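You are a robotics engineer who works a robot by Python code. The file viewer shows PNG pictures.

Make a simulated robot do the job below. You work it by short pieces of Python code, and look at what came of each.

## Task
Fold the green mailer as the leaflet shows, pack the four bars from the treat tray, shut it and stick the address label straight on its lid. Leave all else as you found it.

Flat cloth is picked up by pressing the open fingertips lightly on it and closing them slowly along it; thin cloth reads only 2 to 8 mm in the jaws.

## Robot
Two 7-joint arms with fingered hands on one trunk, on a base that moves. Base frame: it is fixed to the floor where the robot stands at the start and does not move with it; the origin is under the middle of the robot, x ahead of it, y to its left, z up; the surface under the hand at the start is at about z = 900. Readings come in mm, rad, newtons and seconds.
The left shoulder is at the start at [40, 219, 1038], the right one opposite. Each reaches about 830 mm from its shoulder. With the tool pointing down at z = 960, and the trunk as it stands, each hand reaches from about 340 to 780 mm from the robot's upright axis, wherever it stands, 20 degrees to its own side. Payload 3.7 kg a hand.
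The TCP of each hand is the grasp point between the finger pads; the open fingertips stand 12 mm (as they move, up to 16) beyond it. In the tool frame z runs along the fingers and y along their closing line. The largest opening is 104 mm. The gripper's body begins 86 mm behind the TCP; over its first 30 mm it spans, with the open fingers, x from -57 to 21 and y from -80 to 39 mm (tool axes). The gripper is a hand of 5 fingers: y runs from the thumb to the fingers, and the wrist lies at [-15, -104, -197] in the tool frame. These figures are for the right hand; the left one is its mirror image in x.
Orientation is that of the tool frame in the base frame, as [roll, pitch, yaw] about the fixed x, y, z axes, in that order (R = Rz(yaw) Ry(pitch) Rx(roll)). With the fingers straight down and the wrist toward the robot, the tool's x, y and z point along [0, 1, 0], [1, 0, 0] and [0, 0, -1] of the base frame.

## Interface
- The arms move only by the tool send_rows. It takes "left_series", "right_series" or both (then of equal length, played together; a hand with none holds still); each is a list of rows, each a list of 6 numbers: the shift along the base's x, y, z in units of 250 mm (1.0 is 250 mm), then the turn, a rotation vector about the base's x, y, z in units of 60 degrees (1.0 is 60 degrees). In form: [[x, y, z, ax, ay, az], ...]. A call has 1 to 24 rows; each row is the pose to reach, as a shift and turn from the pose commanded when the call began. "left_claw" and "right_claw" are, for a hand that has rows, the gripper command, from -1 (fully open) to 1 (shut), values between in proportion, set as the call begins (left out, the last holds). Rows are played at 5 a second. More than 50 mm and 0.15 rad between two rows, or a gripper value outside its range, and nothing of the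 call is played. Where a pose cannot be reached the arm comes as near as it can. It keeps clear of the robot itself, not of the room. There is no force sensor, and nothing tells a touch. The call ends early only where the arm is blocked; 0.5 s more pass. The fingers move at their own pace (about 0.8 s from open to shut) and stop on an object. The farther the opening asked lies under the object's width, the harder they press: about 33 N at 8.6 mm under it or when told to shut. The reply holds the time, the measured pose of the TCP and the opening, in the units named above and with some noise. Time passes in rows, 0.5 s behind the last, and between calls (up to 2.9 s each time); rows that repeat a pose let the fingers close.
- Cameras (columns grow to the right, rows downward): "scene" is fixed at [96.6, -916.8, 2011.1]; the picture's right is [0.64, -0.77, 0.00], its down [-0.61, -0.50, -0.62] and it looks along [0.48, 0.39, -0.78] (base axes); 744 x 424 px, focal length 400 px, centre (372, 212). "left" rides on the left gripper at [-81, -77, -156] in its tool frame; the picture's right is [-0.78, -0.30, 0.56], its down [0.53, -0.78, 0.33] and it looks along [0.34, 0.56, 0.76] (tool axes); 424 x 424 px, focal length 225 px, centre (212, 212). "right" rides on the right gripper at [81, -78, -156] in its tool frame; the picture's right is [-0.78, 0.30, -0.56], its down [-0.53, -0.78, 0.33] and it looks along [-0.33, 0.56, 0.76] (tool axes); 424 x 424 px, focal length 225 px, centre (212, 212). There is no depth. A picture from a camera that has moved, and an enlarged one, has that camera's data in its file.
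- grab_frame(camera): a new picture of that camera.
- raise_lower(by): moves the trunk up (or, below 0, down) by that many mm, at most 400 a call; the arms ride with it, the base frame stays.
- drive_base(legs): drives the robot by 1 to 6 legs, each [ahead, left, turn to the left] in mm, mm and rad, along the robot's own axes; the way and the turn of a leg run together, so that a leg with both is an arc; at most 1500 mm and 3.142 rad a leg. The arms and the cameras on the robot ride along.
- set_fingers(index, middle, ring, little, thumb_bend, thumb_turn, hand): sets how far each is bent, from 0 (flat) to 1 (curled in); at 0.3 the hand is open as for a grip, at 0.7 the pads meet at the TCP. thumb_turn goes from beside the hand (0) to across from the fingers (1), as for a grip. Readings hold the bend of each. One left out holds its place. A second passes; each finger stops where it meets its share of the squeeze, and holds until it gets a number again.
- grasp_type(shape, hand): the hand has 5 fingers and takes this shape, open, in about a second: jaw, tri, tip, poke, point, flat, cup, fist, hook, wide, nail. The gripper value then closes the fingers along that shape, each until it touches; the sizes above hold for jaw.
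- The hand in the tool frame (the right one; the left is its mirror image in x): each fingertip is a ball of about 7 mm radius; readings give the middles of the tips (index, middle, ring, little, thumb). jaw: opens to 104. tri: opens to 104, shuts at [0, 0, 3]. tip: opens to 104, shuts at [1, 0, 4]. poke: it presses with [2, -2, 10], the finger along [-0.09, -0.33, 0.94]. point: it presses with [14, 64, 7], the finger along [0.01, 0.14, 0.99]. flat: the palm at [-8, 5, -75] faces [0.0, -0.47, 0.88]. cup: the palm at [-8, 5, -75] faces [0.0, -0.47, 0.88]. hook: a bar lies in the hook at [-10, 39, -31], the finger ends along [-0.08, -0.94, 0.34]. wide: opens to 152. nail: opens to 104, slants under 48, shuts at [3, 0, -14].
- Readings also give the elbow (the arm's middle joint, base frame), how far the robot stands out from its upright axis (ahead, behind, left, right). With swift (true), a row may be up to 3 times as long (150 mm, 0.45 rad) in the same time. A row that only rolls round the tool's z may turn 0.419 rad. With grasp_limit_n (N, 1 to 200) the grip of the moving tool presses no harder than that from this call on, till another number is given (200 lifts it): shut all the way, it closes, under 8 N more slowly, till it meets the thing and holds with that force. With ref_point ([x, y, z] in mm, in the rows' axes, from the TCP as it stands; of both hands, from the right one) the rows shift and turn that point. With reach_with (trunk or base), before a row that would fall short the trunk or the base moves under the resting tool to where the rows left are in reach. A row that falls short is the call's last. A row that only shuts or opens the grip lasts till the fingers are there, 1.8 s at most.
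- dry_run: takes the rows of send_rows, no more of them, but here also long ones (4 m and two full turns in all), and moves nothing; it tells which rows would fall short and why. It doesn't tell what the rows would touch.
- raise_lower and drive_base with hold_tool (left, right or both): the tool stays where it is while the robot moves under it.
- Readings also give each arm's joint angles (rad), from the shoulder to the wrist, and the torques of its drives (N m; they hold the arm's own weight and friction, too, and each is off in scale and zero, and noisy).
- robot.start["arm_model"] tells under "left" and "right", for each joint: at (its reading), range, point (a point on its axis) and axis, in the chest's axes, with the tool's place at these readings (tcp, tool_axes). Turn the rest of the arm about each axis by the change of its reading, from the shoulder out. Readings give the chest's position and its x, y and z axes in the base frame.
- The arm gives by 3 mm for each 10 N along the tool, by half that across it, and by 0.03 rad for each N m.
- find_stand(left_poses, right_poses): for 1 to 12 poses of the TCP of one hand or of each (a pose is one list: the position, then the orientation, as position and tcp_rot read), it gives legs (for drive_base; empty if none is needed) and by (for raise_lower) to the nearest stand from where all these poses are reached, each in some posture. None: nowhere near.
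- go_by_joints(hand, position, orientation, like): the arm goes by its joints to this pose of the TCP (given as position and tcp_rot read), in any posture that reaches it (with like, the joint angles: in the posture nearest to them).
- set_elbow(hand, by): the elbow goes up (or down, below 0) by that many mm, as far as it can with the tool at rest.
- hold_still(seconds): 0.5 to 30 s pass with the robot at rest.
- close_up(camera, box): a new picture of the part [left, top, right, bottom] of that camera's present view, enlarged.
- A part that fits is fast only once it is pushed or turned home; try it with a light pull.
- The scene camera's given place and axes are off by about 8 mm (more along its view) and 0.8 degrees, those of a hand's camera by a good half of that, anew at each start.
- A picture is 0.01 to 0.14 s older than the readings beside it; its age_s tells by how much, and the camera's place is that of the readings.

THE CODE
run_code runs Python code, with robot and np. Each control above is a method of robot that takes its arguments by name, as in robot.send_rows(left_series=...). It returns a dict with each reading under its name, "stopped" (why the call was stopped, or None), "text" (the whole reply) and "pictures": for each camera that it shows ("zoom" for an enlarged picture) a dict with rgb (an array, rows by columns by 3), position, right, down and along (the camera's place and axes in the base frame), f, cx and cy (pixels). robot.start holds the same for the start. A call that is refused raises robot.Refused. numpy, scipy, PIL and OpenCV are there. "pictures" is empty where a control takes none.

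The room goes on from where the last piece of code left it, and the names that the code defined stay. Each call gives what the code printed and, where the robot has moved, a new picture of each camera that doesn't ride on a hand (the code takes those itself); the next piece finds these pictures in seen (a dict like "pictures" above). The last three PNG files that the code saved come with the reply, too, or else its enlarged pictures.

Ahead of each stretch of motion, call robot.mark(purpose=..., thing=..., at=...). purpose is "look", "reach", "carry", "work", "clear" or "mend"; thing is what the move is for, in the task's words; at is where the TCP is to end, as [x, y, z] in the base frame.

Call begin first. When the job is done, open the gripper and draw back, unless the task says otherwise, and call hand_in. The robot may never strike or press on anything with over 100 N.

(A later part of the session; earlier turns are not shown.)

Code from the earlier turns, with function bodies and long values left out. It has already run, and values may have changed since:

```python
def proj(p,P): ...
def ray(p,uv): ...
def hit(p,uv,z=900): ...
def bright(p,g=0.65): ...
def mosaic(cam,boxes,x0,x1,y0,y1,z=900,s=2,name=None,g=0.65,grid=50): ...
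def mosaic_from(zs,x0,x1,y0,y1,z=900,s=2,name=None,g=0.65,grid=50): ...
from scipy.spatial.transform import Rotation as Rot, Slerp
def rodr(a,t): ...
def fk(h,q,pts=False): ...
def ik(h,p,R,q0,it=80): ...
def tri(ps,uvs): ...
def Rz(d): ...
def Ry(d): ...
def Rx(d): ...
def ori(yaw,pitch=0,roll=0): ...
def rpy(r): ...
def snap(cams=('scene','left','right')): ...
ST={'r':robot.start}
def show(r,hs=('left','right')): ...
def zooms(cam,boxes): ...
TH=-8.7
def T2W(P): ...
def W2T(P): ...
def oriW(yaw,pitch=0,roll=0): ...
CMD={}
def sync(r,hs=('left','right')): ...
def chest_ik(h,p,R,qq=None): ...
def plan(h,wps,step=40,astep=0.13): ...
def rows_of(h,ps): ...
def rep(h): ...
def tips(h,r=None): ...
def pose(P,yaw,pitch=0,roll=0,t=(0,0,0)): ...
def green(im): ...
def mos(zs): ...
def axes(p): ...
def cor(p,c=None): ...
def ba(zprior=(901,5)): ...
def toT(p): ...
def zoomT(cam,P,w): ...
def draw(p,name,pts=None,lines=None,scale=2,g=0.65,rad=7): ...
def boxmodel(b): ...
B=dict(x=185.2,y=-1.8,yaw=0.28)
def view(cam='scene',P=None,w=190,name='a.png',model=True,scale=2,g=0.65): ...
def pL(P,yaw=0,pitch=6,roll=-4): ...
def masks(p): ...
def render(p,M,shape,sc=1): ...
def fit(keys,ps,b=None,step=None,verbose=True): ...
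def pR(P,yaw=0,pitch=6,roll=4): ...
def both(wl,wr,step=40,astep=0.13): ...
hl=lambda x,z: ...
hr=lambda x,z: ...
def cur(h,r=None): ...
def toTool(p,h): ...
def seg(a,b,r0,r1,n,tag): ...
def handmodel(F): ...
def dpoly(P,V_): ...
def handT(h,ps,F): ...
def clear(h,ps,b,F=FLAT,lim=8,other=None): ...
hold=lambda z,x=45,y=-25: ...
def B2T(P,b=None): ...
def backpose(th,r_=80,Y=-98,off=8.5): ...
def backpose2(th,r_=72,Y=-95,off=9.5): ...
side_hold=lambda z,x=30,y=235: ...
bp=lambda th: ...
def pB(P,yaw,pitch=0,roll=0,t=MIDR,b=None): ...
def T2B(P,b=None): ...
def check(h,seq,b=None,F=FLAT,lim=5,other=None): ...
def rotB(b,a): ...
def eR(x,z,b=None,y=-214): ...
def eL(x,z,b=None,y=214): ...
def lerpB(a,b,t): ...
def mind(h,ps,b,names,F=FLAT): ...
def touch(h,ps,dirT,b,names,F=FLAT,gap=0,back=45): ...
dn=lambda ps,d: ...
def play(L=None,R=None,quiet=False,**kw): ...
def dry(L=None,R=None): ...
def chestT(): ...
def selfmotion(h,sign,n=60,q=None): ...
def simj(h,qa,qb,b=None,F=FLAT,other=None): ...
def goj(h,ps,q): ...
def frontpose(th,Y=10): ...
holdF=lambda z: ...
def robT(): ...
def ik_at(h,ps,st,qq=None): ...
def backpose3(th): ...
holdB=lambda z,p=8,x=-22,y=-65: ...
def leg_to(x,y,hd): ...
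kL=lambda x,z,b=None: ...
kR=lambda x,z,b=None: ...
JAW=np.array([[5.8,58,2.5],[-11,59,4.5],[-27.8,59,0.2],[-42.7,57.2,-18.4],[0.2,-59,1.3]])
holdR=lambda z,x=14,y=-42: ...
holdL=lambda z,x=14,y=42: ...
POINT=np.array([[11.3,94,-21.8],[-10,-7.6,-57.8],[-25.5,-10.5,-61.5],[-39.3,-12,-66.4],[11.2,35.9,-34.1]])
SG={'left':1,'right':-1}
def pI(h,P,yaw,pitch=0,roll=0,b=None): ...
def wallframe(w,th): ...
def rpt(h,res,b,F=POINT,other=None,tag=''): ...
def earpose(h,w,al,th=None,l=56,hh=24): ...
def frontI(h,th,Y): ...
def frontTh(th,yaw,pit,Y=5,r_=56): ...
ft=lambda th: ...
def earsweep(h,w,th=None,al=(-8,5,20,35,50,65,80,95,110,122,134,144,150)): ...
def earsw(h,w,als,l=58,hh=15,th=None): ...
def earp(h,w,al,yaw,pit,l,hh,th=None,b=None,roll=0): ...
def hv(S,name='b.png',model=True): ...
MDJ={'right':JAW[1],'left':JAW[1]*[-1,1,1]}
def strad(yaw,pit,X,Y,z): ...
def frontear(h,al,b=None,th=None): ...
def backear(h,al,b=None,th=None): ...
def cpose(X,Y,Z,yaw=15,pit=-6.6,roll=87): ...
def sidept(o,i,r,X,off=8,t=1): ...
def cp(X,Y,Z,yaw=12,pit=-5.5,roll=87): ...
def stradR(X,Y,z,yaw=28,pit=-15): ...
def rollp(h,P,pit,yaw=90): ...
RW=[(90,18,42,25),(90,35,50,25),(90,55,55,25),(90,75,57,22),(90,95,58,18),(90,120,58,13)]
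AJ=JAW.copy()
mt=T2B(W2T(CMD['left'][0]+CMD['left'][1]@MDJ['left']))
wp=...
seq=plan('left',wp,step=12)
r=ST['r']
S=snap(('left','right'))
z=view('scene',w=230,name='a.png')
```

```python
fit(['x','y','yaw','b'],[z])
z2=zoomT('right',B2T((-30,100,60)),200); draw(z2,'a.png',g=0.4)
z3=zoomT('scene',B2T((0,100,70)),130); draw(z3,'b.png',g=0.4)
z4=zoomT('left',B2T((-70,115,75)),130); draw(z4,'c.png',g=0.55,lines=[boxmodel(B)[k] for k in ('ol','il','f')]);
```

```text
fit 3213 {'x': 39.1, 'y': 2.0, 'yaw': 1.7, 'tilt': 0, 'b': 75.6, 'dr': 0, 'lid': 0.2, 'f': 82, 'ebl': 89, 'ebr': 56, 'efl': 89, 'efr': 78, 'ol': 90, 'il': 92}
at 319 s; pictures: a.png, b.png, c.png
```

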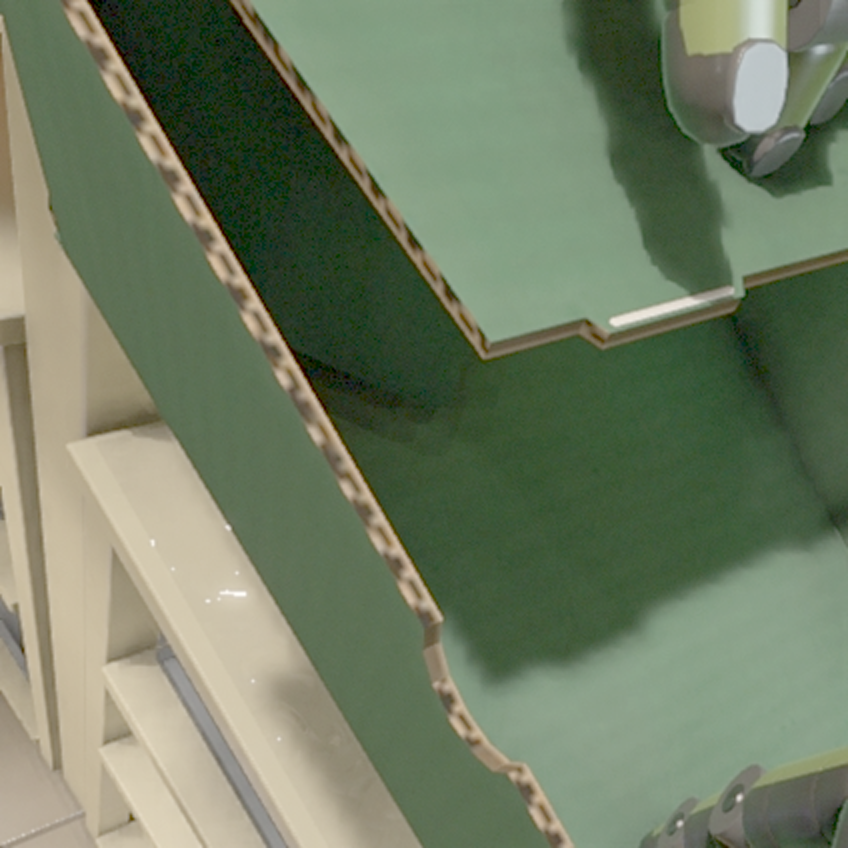

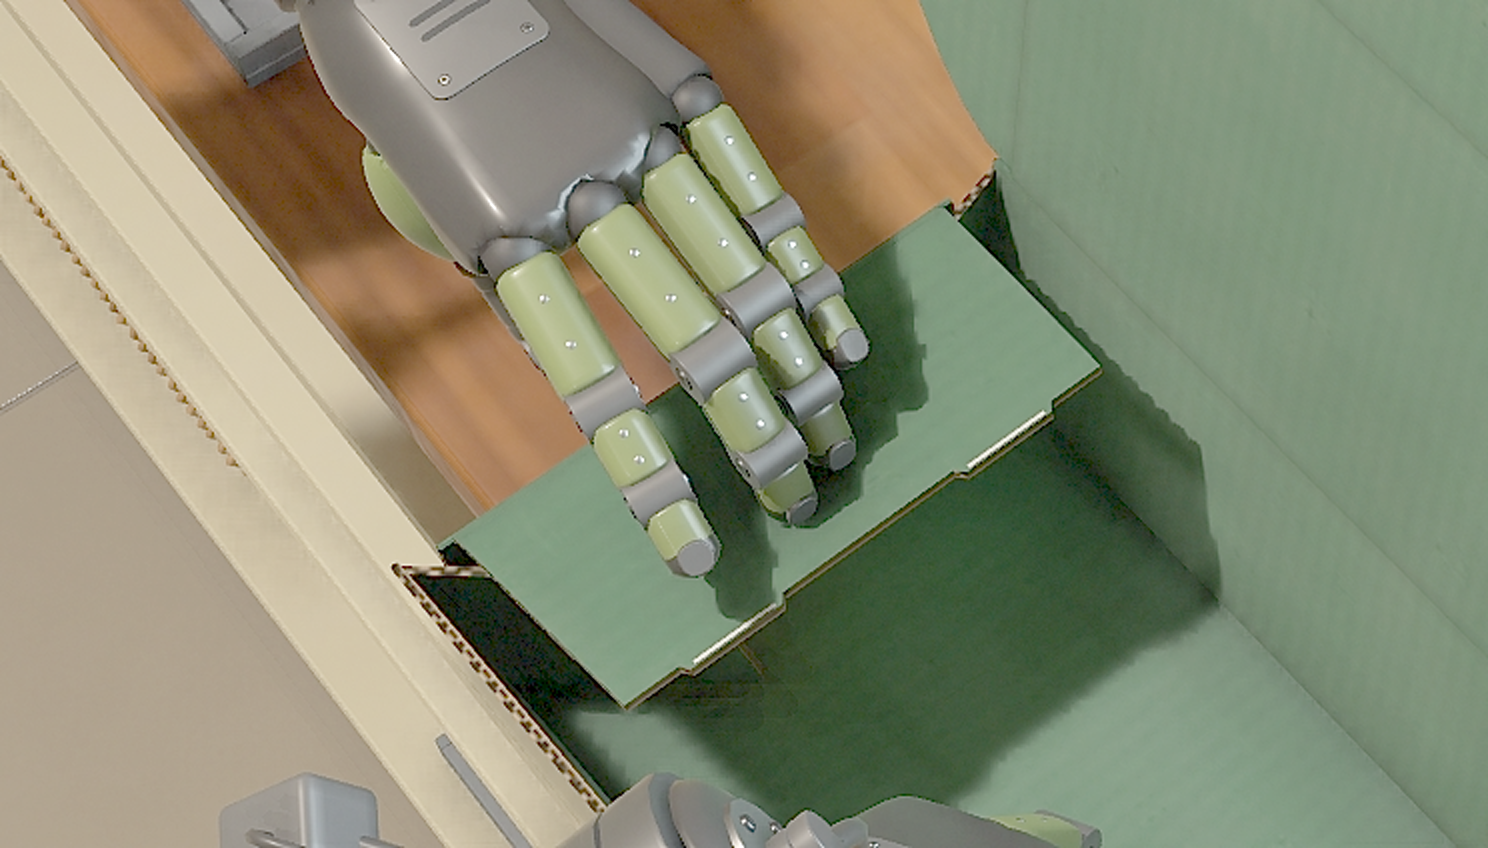

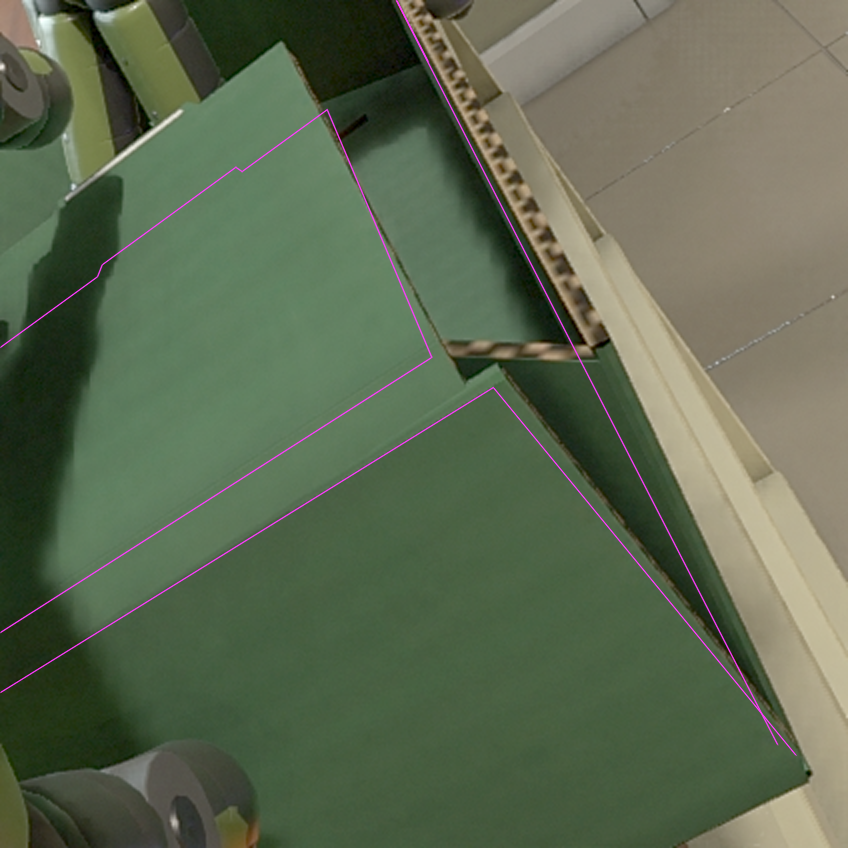

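```python
def rotabout(ps,P,rv):
    "P in T frame, rv (deg) in T frame"
    Rm=Rot.from_rotvec(Rz(TH)@np.radians(np.array(rv,float))).as_matrix(); c=T2W(P)
    return (c+Rm@(ps[0]-c),Rm@ps[1])
piv=W2T(CMD['right'][0]+CMD['right'][1]@MDJ['right'])+[0,0,3]
tg=rotabout(rotabout(CMD['right'],piv,(0,5,0)),piv,(0,0,14))
th0=W2T(np.array(ST['r']['right_fingertips'][4])@CMD['right'][1].T+CMD['right'][0]); th1=W2T(np.array(ST['r']['right_fingertips'][4])@tg[1].T+tg[0]); print(T2B(th0).round(1),T2B(th1).round(1))
print(clear('right',tg,B,F=JAW,lim=15,other=(CMD['left'],AJ)))
seq=plan('right',[tg],astep=0.06)
robot.mark(purpose='work',thing='front wall of the green mailer',at=seq[-1][0].round().tolist())
if dry(R=seq): play(R=seq)
B['f']=89
z3=zoomT('scene',B2T((0,100,70)),130); draw(z3,'b.png',g=0.4,lines=[boxmodel(B)[k] for k in ('b','f')])
z4=zoomT('left',B2T((-70,115,75)),170); draw(z4,'c.png',g=0.55,lines=[boxmodel(B)[k] for k in ('ol','f')]);
rep('left')
```

```text
[-89.4 -73.7  37.4] [-81.2 -88.7  43. ]
{'base': ('middle', -6.6), 'f': ('thumb', 7.9), 'efr': ('thumb', 8.6), 'table': ('middle', -4.0)}
every row is in reach
right t 320.8 T [-30.9 -84.6  31.4] err [-1.7  3.1  4.1] rot [ 1.  -2.5 -0.8] w 58.8 tq [7.98, 3.38, 2.35, -0.42, -0.1, -0.17, -0.28]
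   q [1.037, 0.859, -1.087, 2.119, 1.114, -1.501, 0.649]
left t 320.8 T [ 17.1 117.9  71.8] err [-1.6 -0.4  2.7] rot [-1.  -0.   0.2] w 88.9 tq [12.43, 0.09, 2.9, 2.95, 0.29, -0.15, 0.06]
at 321 s; pictures: scene, b.png, c.png
```

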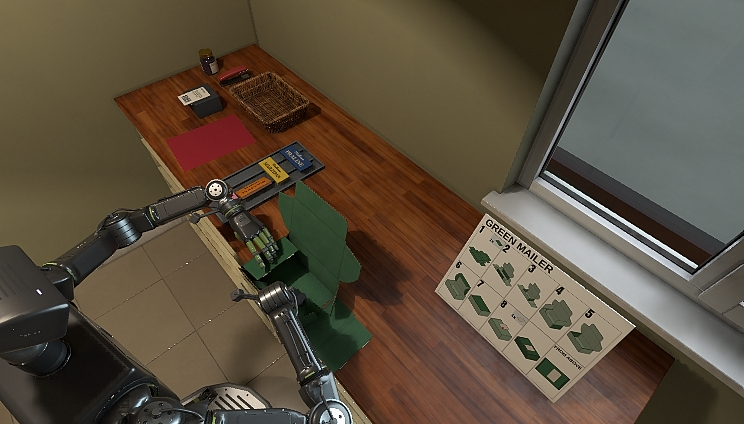

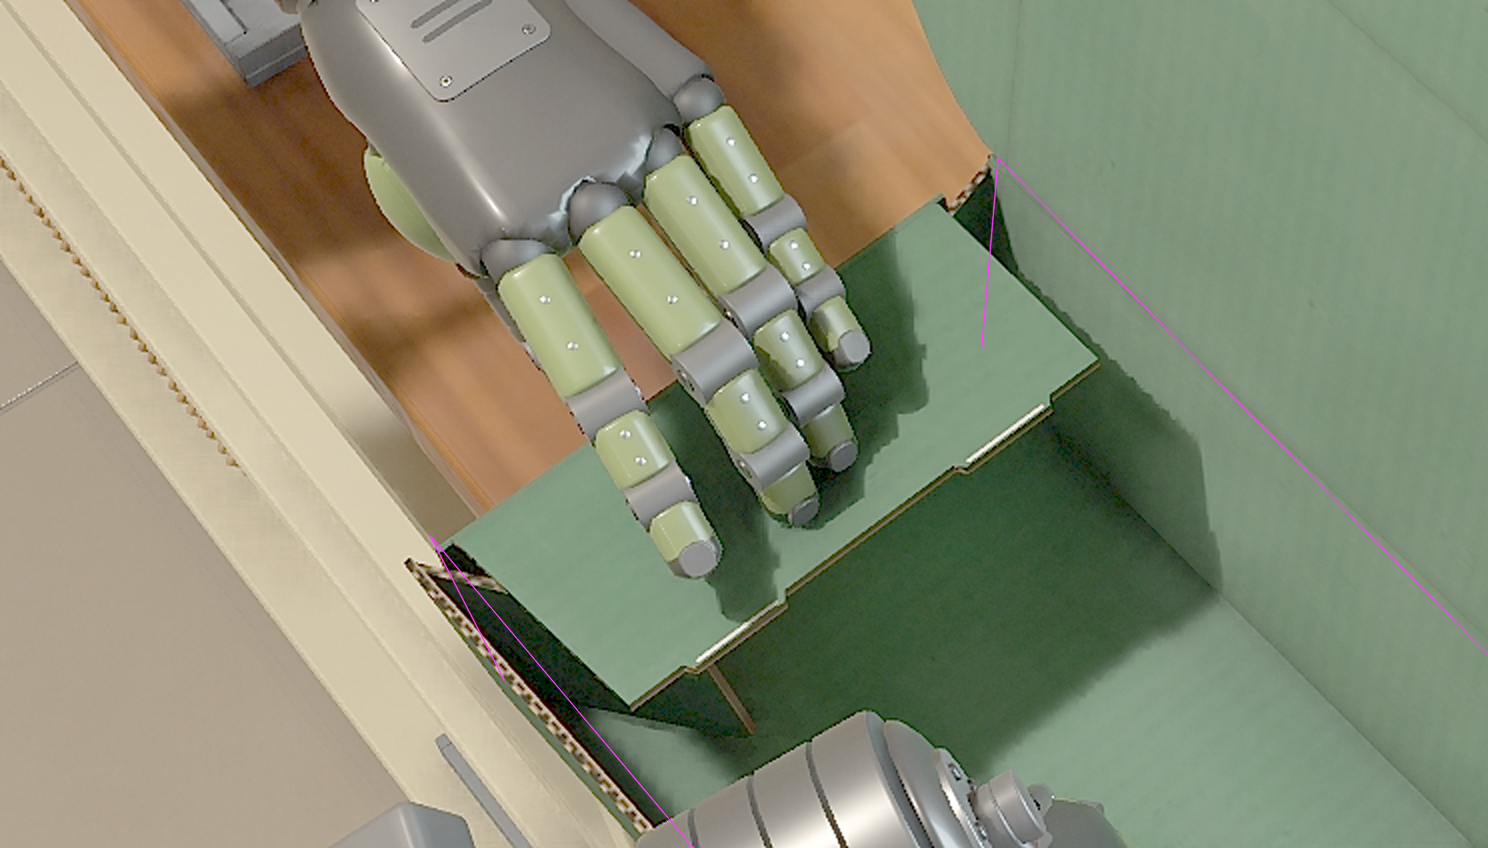

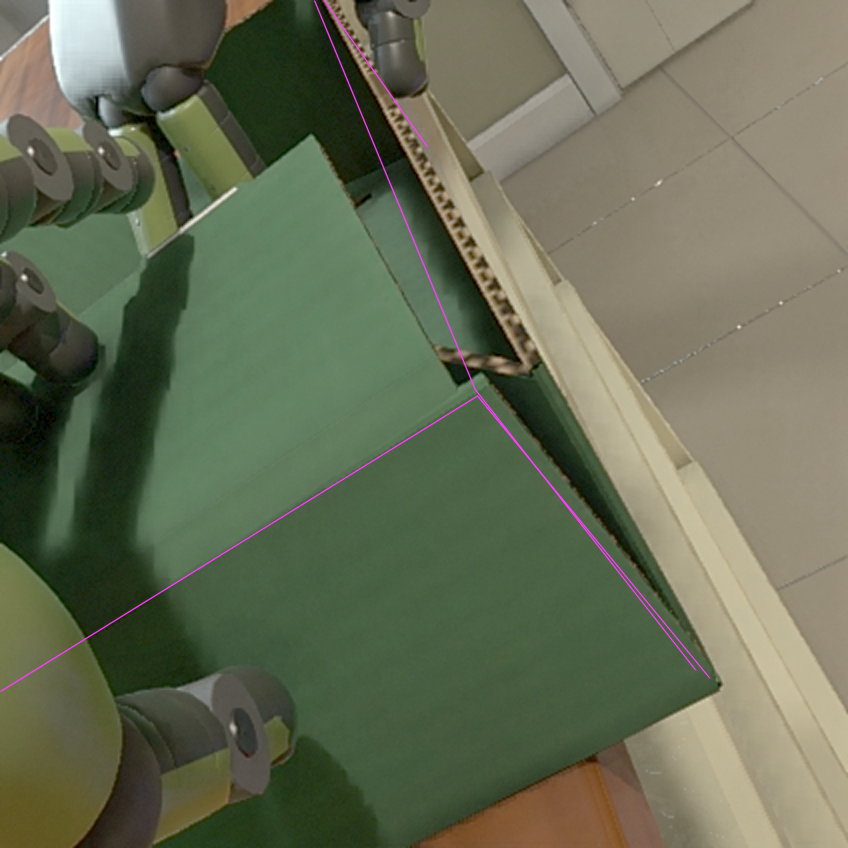

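```python
def tr(*a): 
    out=tri([(p,np.array(uv)/2) for p,uv in a]) 
    return out
for nm,a,b_ in (('f top',(408,563),(533,368)),('ol top',(441,549),(487,378)),('il corner',(632,707),(316,136)),('ridge notch',(452,543),(458,384))):
    try:
        P=tr((z3,a),(z4,b_)); print(nm,P if isinstance(P,tuple) else T2B(P).round(1))
    except Exception as e: print(e); break
```

```text
tri() missing 1 required positional argument: 'uvs'
at 321 s; pictures: none, as the robot has not moved
```

```python
def tr(pa,a,pb,b_):
    X,e=tri([pa,pb],[np.array(a)/2,np.array(b_)/2]); return T2B(X).round(1),e
for nm,a,b_ in (('f top',(408,563),(533,368)),('ol top',(441,549),(487,378)),('il corner',(632,707),(316,136)),('ridge notch',(452,543),(458,384)),('tab end',(696,664),(236,189)),('tab end2',(777,603),(150,256))):
    print(nm,tr(z3,a,z4,b_))
print('base corner',T2B(hit(z4,np.array((720,685))/2,1)).round(1))
print('ear bottom end',[T2B(hit(z3,np.array((752,735))/2,zz)).round(1) for zz in (5,10,15)])
print('ol rear top',T2B(hit(z3,np.array((942,197))/2,81)).round(1),'b top',T2B(hit(z3,np.array((991,154))/2,77.5)).round(1),'il rear',[T2B(hit(z3,np.array((1100,360))/2,zz)).round(1) for zz in (85,90)])
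```

```text
f top (array([-88.5, 119.1,  76.3]), [0.1, 0.1])
ol top (array([-81.1, 116.2,  77.1]), [1.0, 1.0])
il corner (array([-72.4,  35.1,  91.9]), [0.7, 0.7])
ridge notch (array([-77.6, 115.2,  78.2]), [0.4, 0.4])
tab end (array([-53.2,  34.2,  92.7]), [0.2, 0.2])
tab end2 (array([-28.9,  34.9,  92.8]), [0.3, 0.3])
base corner [-81.4 124.7   1. ]
ear bottom end [array([-39.8,  58.9,   5. ]), array([-40.6,  56. ,  10. ]), array([-41.4,  53.1,  15. ])]
ol rear top [ 78.3 117.3  81. ] b top [ 97.7 122.4  77.5] il rear [array([77.1, 43.3, 85. ]), array([75.6, 40.3, 90. ])]
at 321 s; pictures: none, as the robot has not moved
```

```python
B.update(y=3.4,yaw=2.0,x=38.8)
clawv=lambda w:1-2*w/104
def jawF(w):
    t=np.clip(1-w/104,0,1); sh=np.array([[6,7,4],[-11,7,4],[-27,8,0],[-42,10,-12],[0,-8,3.]])
    F=JAW*(1-t)+sh*t; F[:,2]+=4*t*(1-t)*np.array([3.5,3.5,3.5,3,2]); return F
def rollw(h,P,pit,w,yaw=90): return pB(P,-SG[h]*yaw,pit,0,jawF(w)[1]*([-1,1,1] if h=='left' else 1))
tg=rollw('left',(-4,64,97),24,60)
print(T2B(W2T(CMD['left'][0])),T2B(W2T(tg[0])), T2B(W2T((jawF(60)*[-1,1,1])@tg[1].T+tg[0])).round(1))
seq=plan('left',[tg],step=9)+[tg]
robot.mark(purpose='work',thing='left inner wall of the green mailer',at=seq[-1][0].round().tolist())
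play(L=seq,left_claw=clawv(60))
r=ST['r']; print(r['left_fingertips'],r['left_bend']); print(T2B(tips('left')).round(1))
B.update(il=82)
z3=zoomT('scene',B2T((0,100,70)),130); draw(z3,'b.png',g=0.4,lines=[boxmodel(B)[k] for k in ('b','f','ol')])
z4=zoomT('left',B2T((-70,115,75)),220); draw(z4,'c.png',g=0.55,lines=[boxmodel(B)[k] for k in ('ol','f')]);
```

```text
[-16.1  115.61  69.11] [-15.   100.94  88.99] [[-20.9  65.   97.8]
 [ -4.   64.   97. ]
 [ 12.5  65.3 101. ]
 [ 27.4  72.1 115.8]
 [-15.1 133.5  70.1]]
left t 322.1 T [ 18.3 102.1  90.5] err [-2.  -1.6  1.5] rot [-0.2  0.2 -0.3] w 55.0 tq [15.43, 1.03, 5.12, 2.12, 0.56, 0.24, 0.14]
   q [1.131, 0.482, -1.028, 1.311, 2.065, -1.276, -1.162]
[[-5.6, 36.8, 4.0], [10.8, 24.0, 0.4], [28.5, 37.4, -0.7], [43.3, 39.7, -11.2], [-0.2, -38.1, 3.5]] [0.47, 0.59, 0.47, 0.47, 0.47, 0.99]
[[-22.8  64.2 101.9]
 [ -6.4  77.3  99.9]
 [ 11.3  65.4 106.3]
 [ 26.2  67.5 116.8]
 [-17.2 132.7  71.7]]
at 322 s; pictures: scene, b.png, c.png
```

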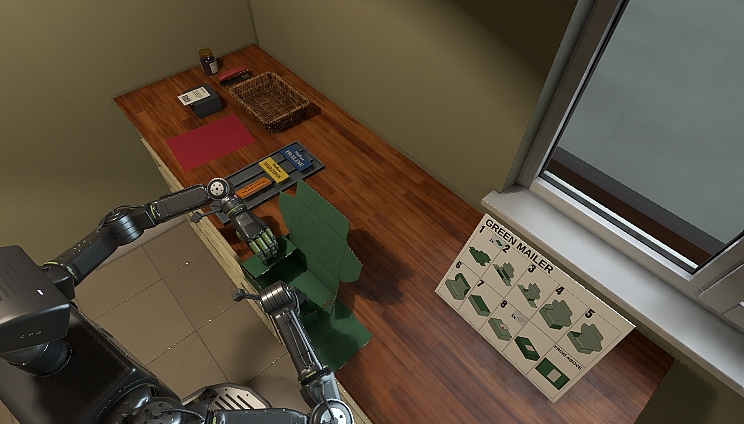

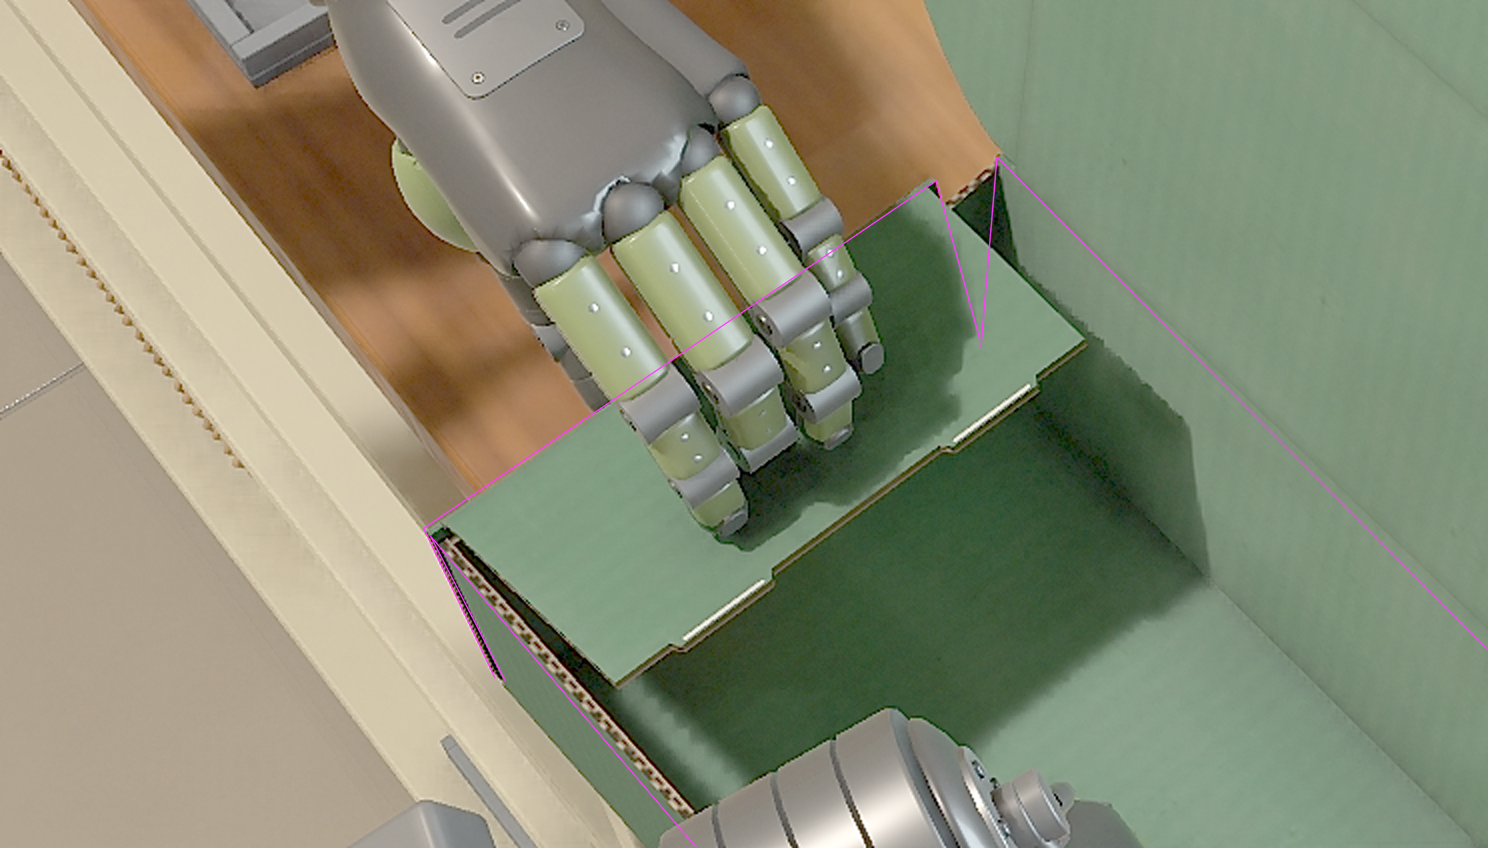

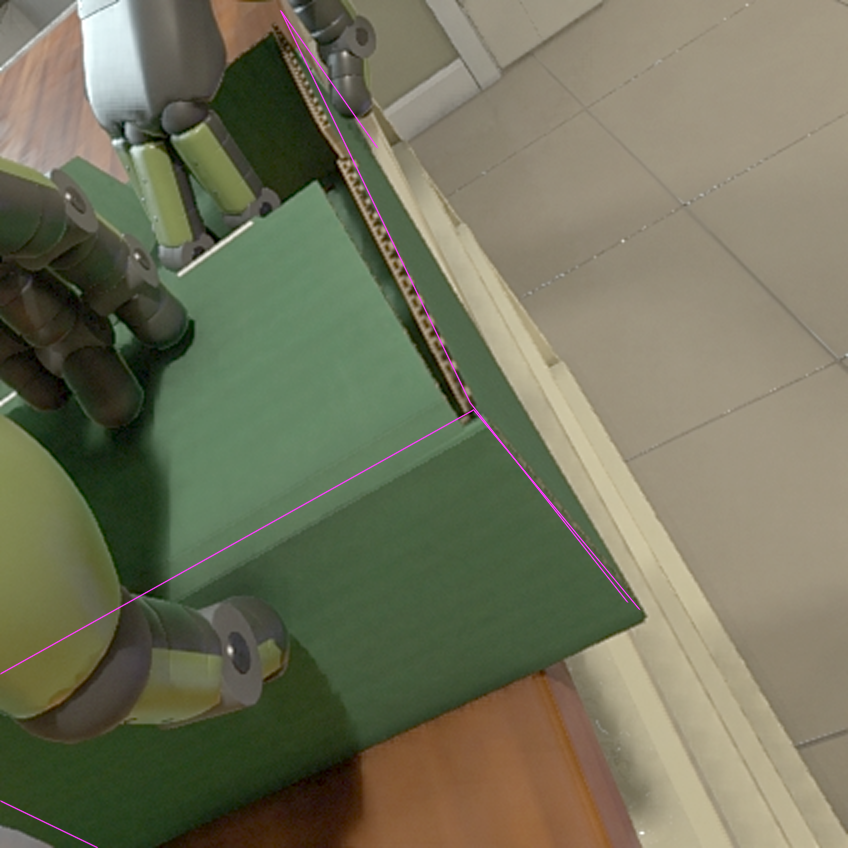

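```python
B['f']=91
def rollt(h,Yth,Zf,pit,w,X=-4,yaw=90):
    "middle tip height Zf, thumb tip at Yth"
    F=jawF(w); d=F[1]-F[4]; a=np.radians(pit)
    return rollw(h,(X,SG[h]*(Yth-(d[1]*np.cos(a)+d[2]*np.sin(a))),Zf),pit,w,yaw)
wp=[rollt('left',132,88,22.5,60),rollt('left',132,78,20.5,60),rollt('left',132,68,18,60)]
for ps in wp: print(T2B(W2T((jawF(60)*[-1,1,1])[[1,4]]@ps[1].T+ps[0])).round(1).tolist())
seq=plan('left',wp,step=6)
robot.mark(purpose='work',thing='left inner wall of the green mailer',at=seq[-1][0].round().tolist())
play(L=seq)
r=ST['r']; print(r['left_fingertips'],r['left_bend']); print(T2B(tips('left')).round(1))
B.update(il=105)
z=view('scene',w=260,name='a.png'); fit(['x','y','yaw','b'],[z])
z3=zoomT('scene',B2T((0,100,70)),130); draw(z3,'b.png',g=0.4,lines=[boxmodel(B)[k] for k in ('b','f','ol')])
z4=zoomT('left',B2T((-50,115,75)),260); draw(z4,'c.png',g=0.55,lines=[boxmodel(B)[k] for k in ('ol','f')]);
```

```text
[[-4.0, 61.8, 88.0], [-15.1, 132.0, 63.0]]
[[-4.0, 61.0, 78.0], [-15.1, 132.0, 55.4]]
[[-4.0, 60.1, 68.0], [-15.1, 132.0, 48.6]]
left t 323.9 T [ 19.6 102.3  82.6] err [-0.8  1.9 18.7] rot [-2.2 -0.8  0.2] w 60.7 tq [2.79, -0.14, -5.01, 1.03, -2.67, -1.08, -0.12]
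   q [1.147, 0.471, -1.058, 1.323, 2.0, -1.26, -1.129]
[[-5.6, 36.8, 4.0], [11.6, 38.7, 3.1], [28.5, 37.4, -0.7], [43.3, 39.7, -11.2], [-0.2, -38.1, 3.5]] [0.47, 0.46, 0.47, 0.47, 0.47, 0.99]
[[-21.3  63.6  91.5]
 [ -4.1  62.2  93.2]
 [ 12.7  64.8  96.5]
 [ 27.4  66.3 107.3]
 [-15.8 134.1  66.2]]
fit 2058 {'x': 40.6, 'y': 2.7, 'yaw': 2.9, 'tilt': 0, 'b': 75.1, 'dr': 0, 'lid': 0.2, 'f': 91, 'ebl': 89, 'ebr': 56, 'efl': 89, 'efr': 78, 'ol': 90, 'il': 105}
at 324 s; pictures: scene, a.png, b.png, c.png
```

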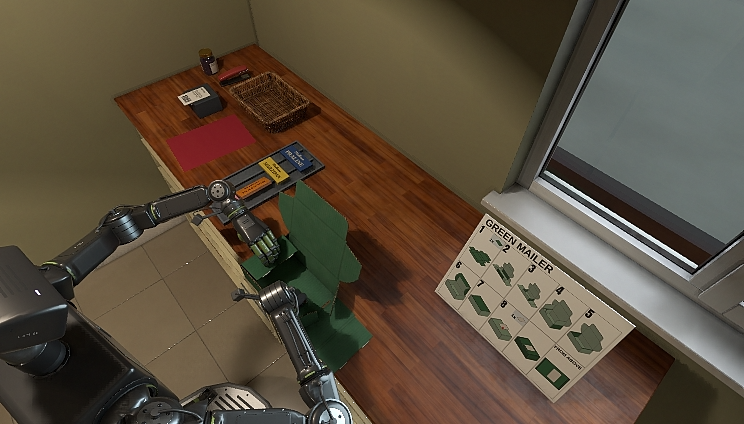

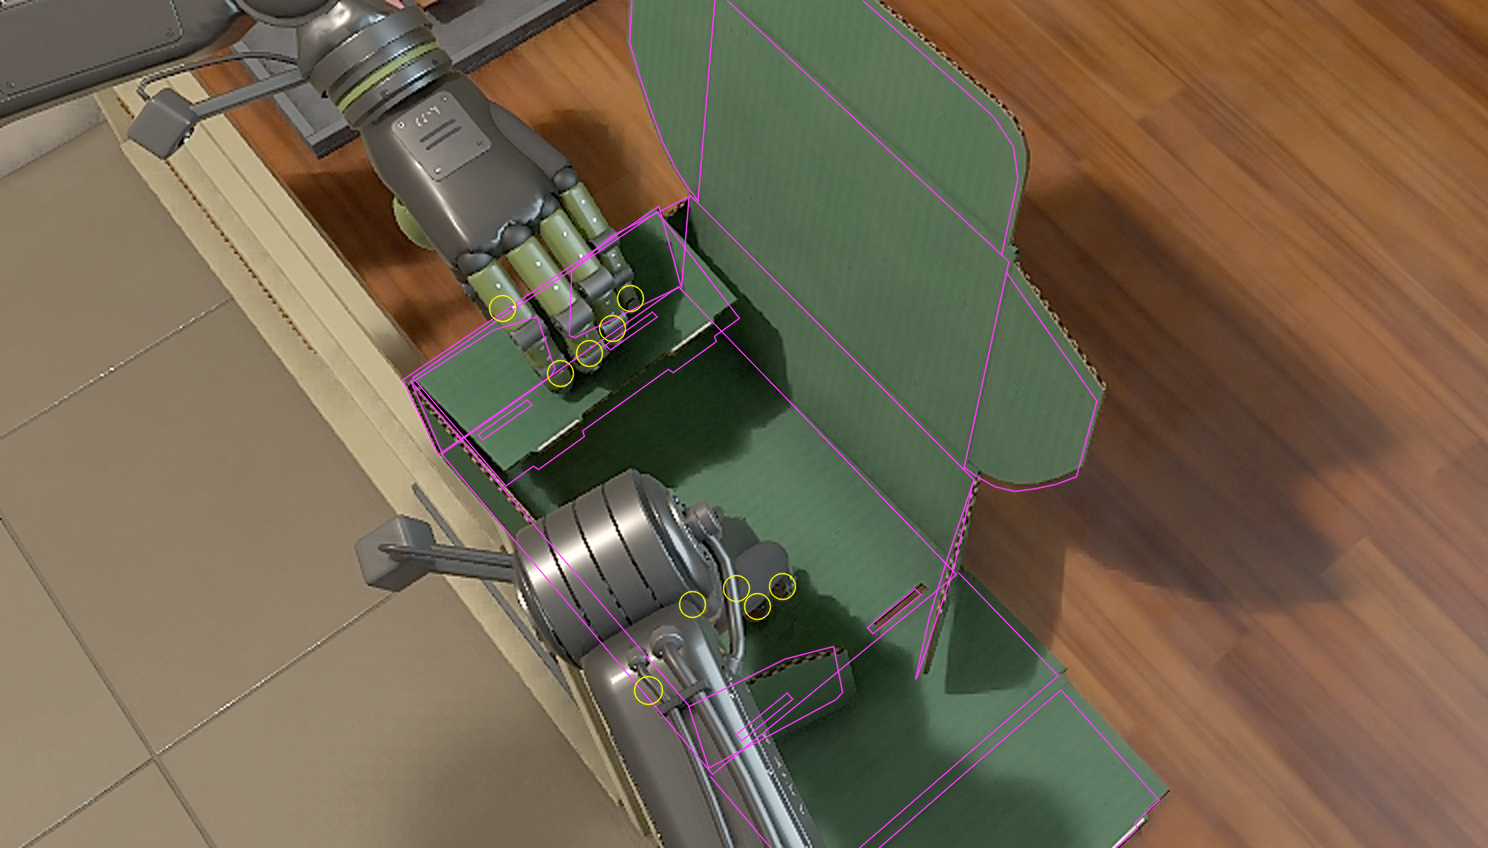

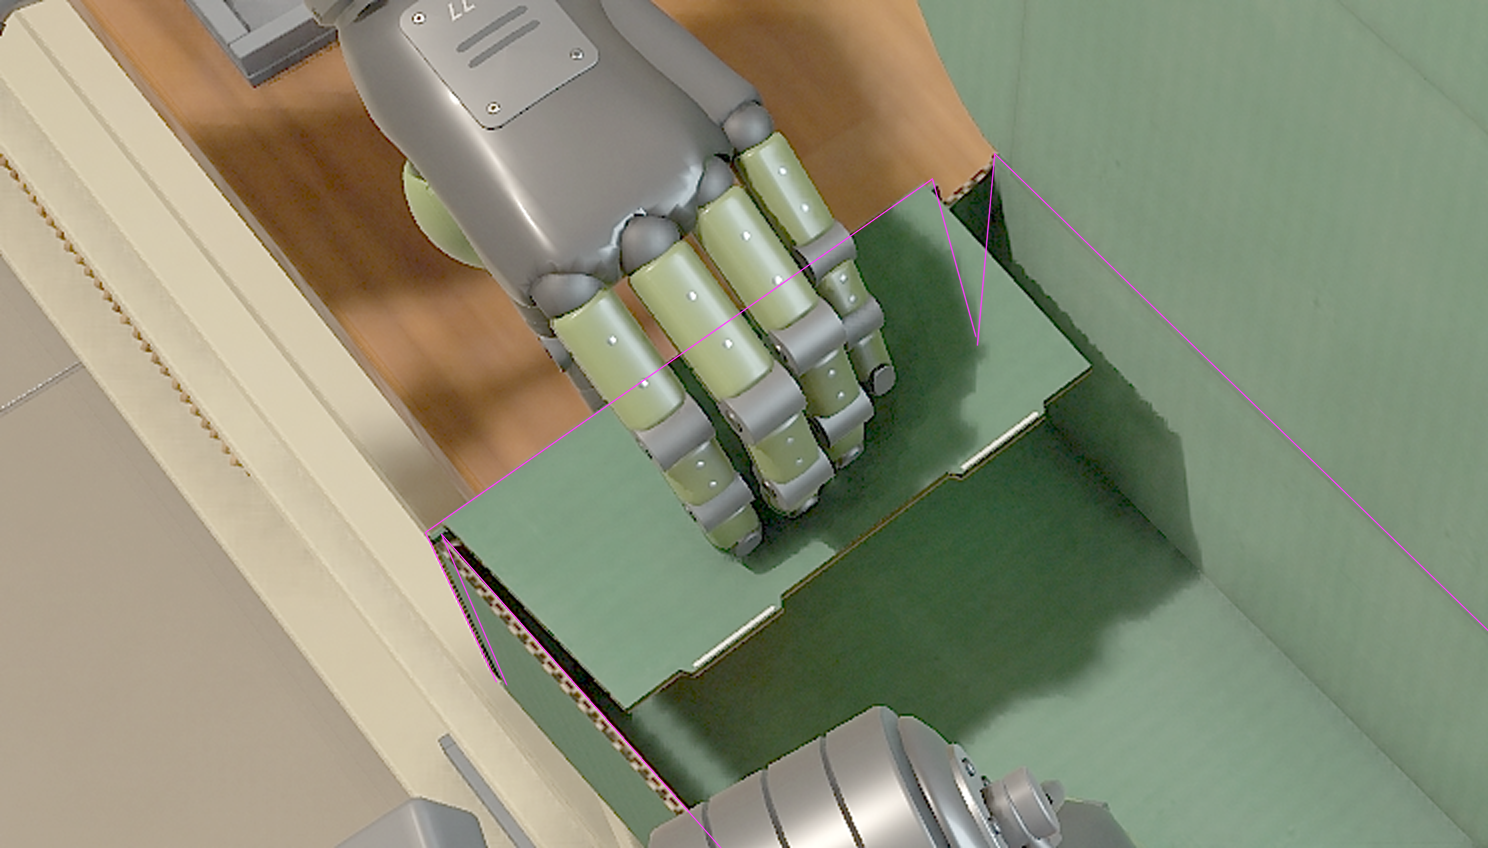

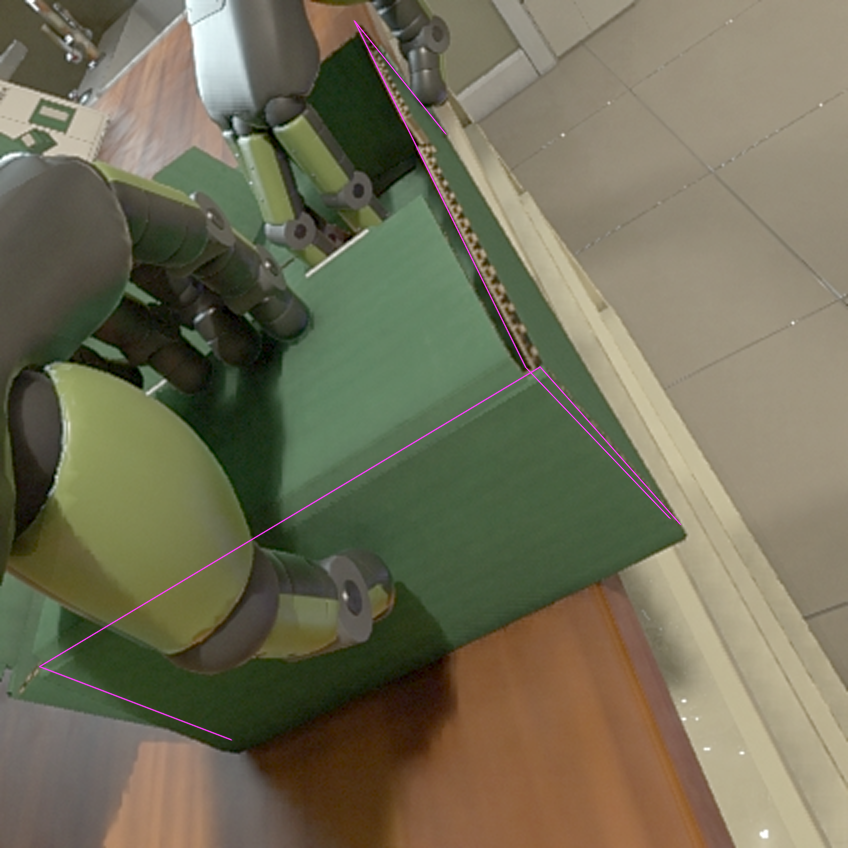

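```python
seq=plan('left',[rollt('left',132,82,21.5,60),rollt('left',132.5,95,24,60)],step=12)
robot.mark(purpose='mend',thing='left inner wall of the green mailer',at=seq[-1][0].round().tolist())
play(L=seq)
B.update(il=82)
z=view('scene',w=260,name='a.png'); fit(['x','y','yaw','b','ebr'],[z]); z=view('scene',w=260,name='a.png')
def eartop(th,al,l,w='b',t=-1,up=7.5):
    o,u,n=wallframe(w,th); a=np.radians(al); ey=np.array([0,t,0.]); v=np.cos(a)*ey+np.sin(a)*n
    return o+ey*120.3+v*l+u*(76-3*l/49.5+up)
for yaw,pit in ((80,38),(95,38),(95,30)):
  for th in (75,90):
    P=eartop(th,B['ebr'],38); d=np.array([np.cos(np.radians(yaw)),np.sin(np.radians(yaw)),0])
    ps=pI('right',P+d*16-[0,0,16*np.tan(np.radians(42-pit))],yaw,pit); q,e,er=chest_ik('right',*ps)
    print(yaw,pit,th,P.round(1),np.round(q,2),round(e),clear('right',ps,dict(B,b=th),F=POINT,lim=15))
```

```text
left t 324.8 T [ 20.1 101.3  88.9] err [-0.5 -0.4  1.9] rot [-0.1 -0.2  0. ] w 57.8 tq [15.87, 0.24, 4.96, 2.48, 0.73, 0.26, 0.22]
   q [1.115, 0.485, -1.014, 1.333, 2.039, -1.255, -1.141]
fit 2124 {'x': 40.9, 'y': 3.5, 'yaw': 2.9, 'tilt': 0, 'b': 75.0, 'dr': 0, 'lid': 0.2, 'f': 91, 'ebl': 89, 'ebr': 56.9, 'efl': 89, 'efr': 78, 'ol': 90, 'il': 82}
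80 38 75 [  69.3 -141.1   88.5] [ 0.67  0.92 -0.68  1.14  2.42 -1.17 -1.59] 0 {'ebr': ('index', -0.1)}
80 38 90 [  47.2 -141.1   83. ] [ 0.59  0.98 -0.68  1.25  2.46 -1.11 -1.61] 0 {'ebr': ('index', -0.3)}
95 38 75 [  69.3 -141.1   88.5] [ 0.95  0.7  -0.77  0.64  2.3  -1.62 -1.75] 0 {'ebr': ('index', -0.2)}
95 38 90 [  47.2 -141.1   83. ] [ 0.85  0.78 -0.76  0.84  2.35 -1.54 -1.72] 0 {'ebr': ('index', -0.1)}
95 30 75 [  69.3 -141.1   88.5] [ 0.97  0.76 -0.81  0.78  2.22 -1.56 -1.66] 0 {'ebr': ('index', -0.6)}
95 30 90 [  47.2 -141.1   83. ] [ 0.88  0.84 -0.8   0.95  2.27 -1.49 -1.62] 0 {'ebr': ('index', -0.5)}
at 325 s; pictures: scene, a.png
```

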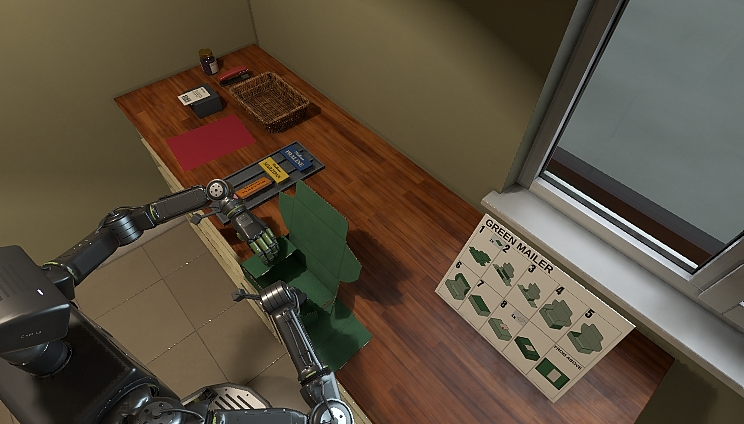

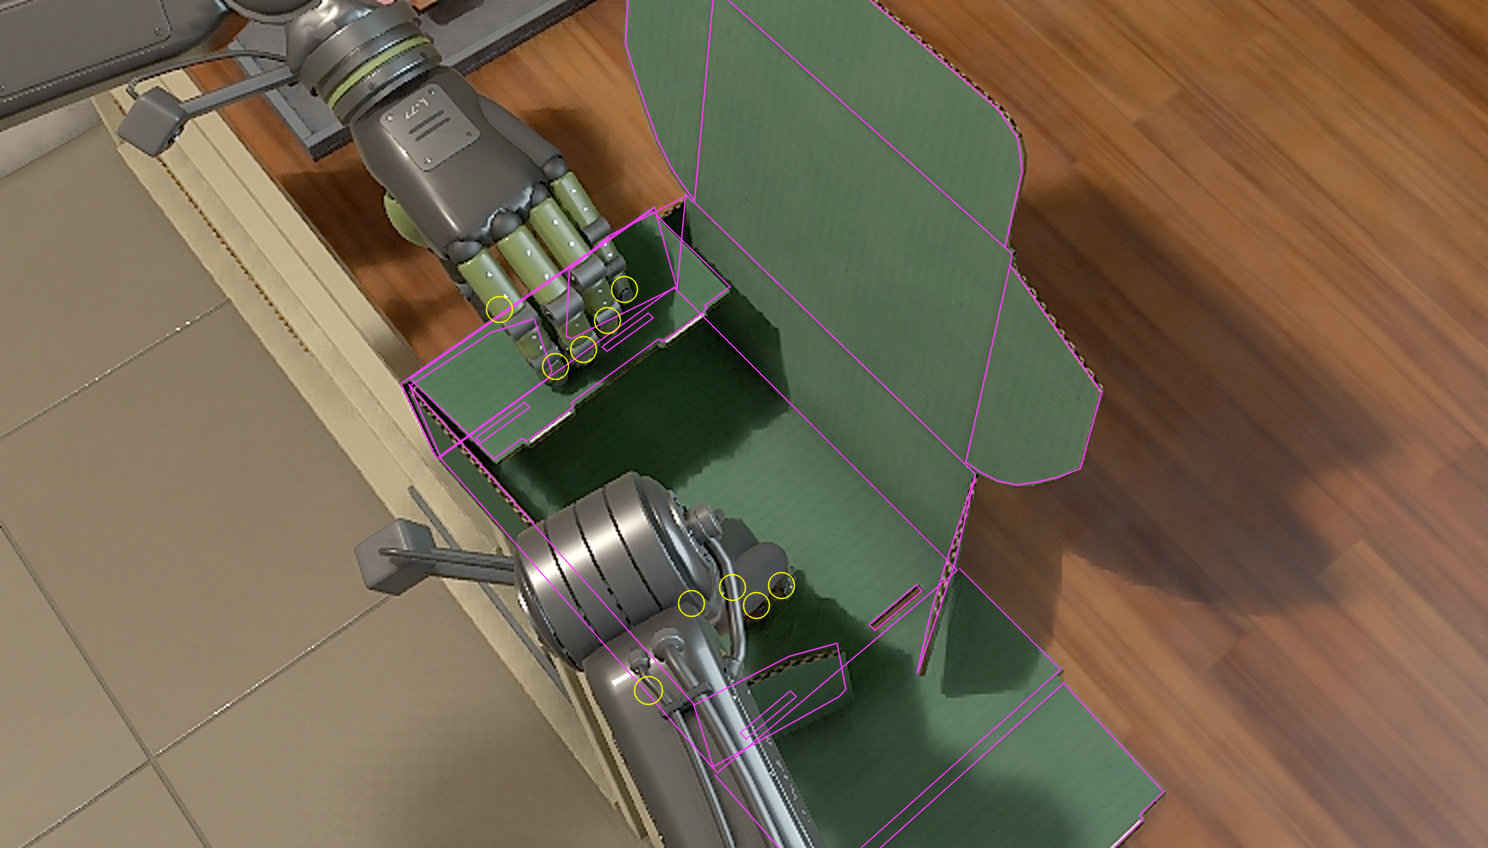

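```python
p0=CMD['right']
s1=plan('right',[p0,dn(p0,(-3,0,12)),dn(p0,(-6,0,50)),dn(p0,(-4,-15,100)),pB((-10,-190,112),68,8,0,(0,0,0))],step=45)
s1=[p0]+s1
othL=(CMD['left'],jawF(60))
check('right',s1[3:],dict(B,f=86),F=JAW,lim=6,other=othL)
print(clear('right',s1[-1],B,F=POINT,lim=25))
old=CMD['right']; CMD['right']=s1[-1]
pe=lambda X,Z,Y=-113:pI('right',(X,Y,Z),85,38)
s2=plan('right',[pe(62,118,-120),pe(72,103),pe(73,95)],step=40); CMD['right']=old
check('right',s2,F=POINT,lim=10)
robot.mark(purpose='mend',thing='back wall of the green mailer',at=s2[-1][0].round().tolist())
if dry(R=s1+s2):
    play(R=s1,right_claw=-1)
    r=robot.set_fingers(index=0,middle=1,ring=1,little=1,thumb_bend=1,thumb_turn=1,hand='right'); ST['r']=r
    if ST['ok']: play(R=s2)
B['f']=84
S=snap(('left','right'))
z=view('scene',w=260,name='a.png'); fit(['x','y','yaw','b'],[z]); z=view('scene',w=260,name='a.png'); hv(S); print(T2B(tips('right')).round(1))
```

```text
{}
6 [ 129. -167.   20.] {'ebr': ('index', 8.2)}  
every row is in reach
right t 328.1 T [  39.5 -186.3  110.3] err [-1.   0.5 -1.7] rot [ 0.1 -0.  -0.2] w 100.9 tq [10.14, 5.8, 7.33, 0.93, 0.25, 0.71, 0.09]
   q [0.85, 1.302, -0.738, 1.937, 1.806, -1.045, -0.508]
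right t 332.1 T [ 128.5 -165.7   19.5] err [-0.1  1.  -0.4] rot [ 0.  -0.1 -0.3] w 46.6 tq [13.43, 6.4, 5.2, 2.95, 0.91, 0.06, 0.04]
   q [0.716, 0.852, -0.63, 1.075, 2.327, -1.293, -1.569]
fit 2320 {'x': 39.5, 'y': 1.8, 'yaw': 2.8, 'tilt': 0, 'b': 75.0, 'dr': 0, 'lid': 0.2, 'f': 84, 'ebl': 89, 'ebr': 56.9, 'efl': 89, 'efr': 78, 'ol': 90, 'il': 82}
[[  74.4 -110.1   99.2]
 [  87.  -213.4   59.7]
 [ 100.9 -220.    63.3]
 [ 108.6 -221.3   48.1]
 [  69.5 -163.1   68.4]]
at 332 s; pictures: scene, a.png, b.png
```

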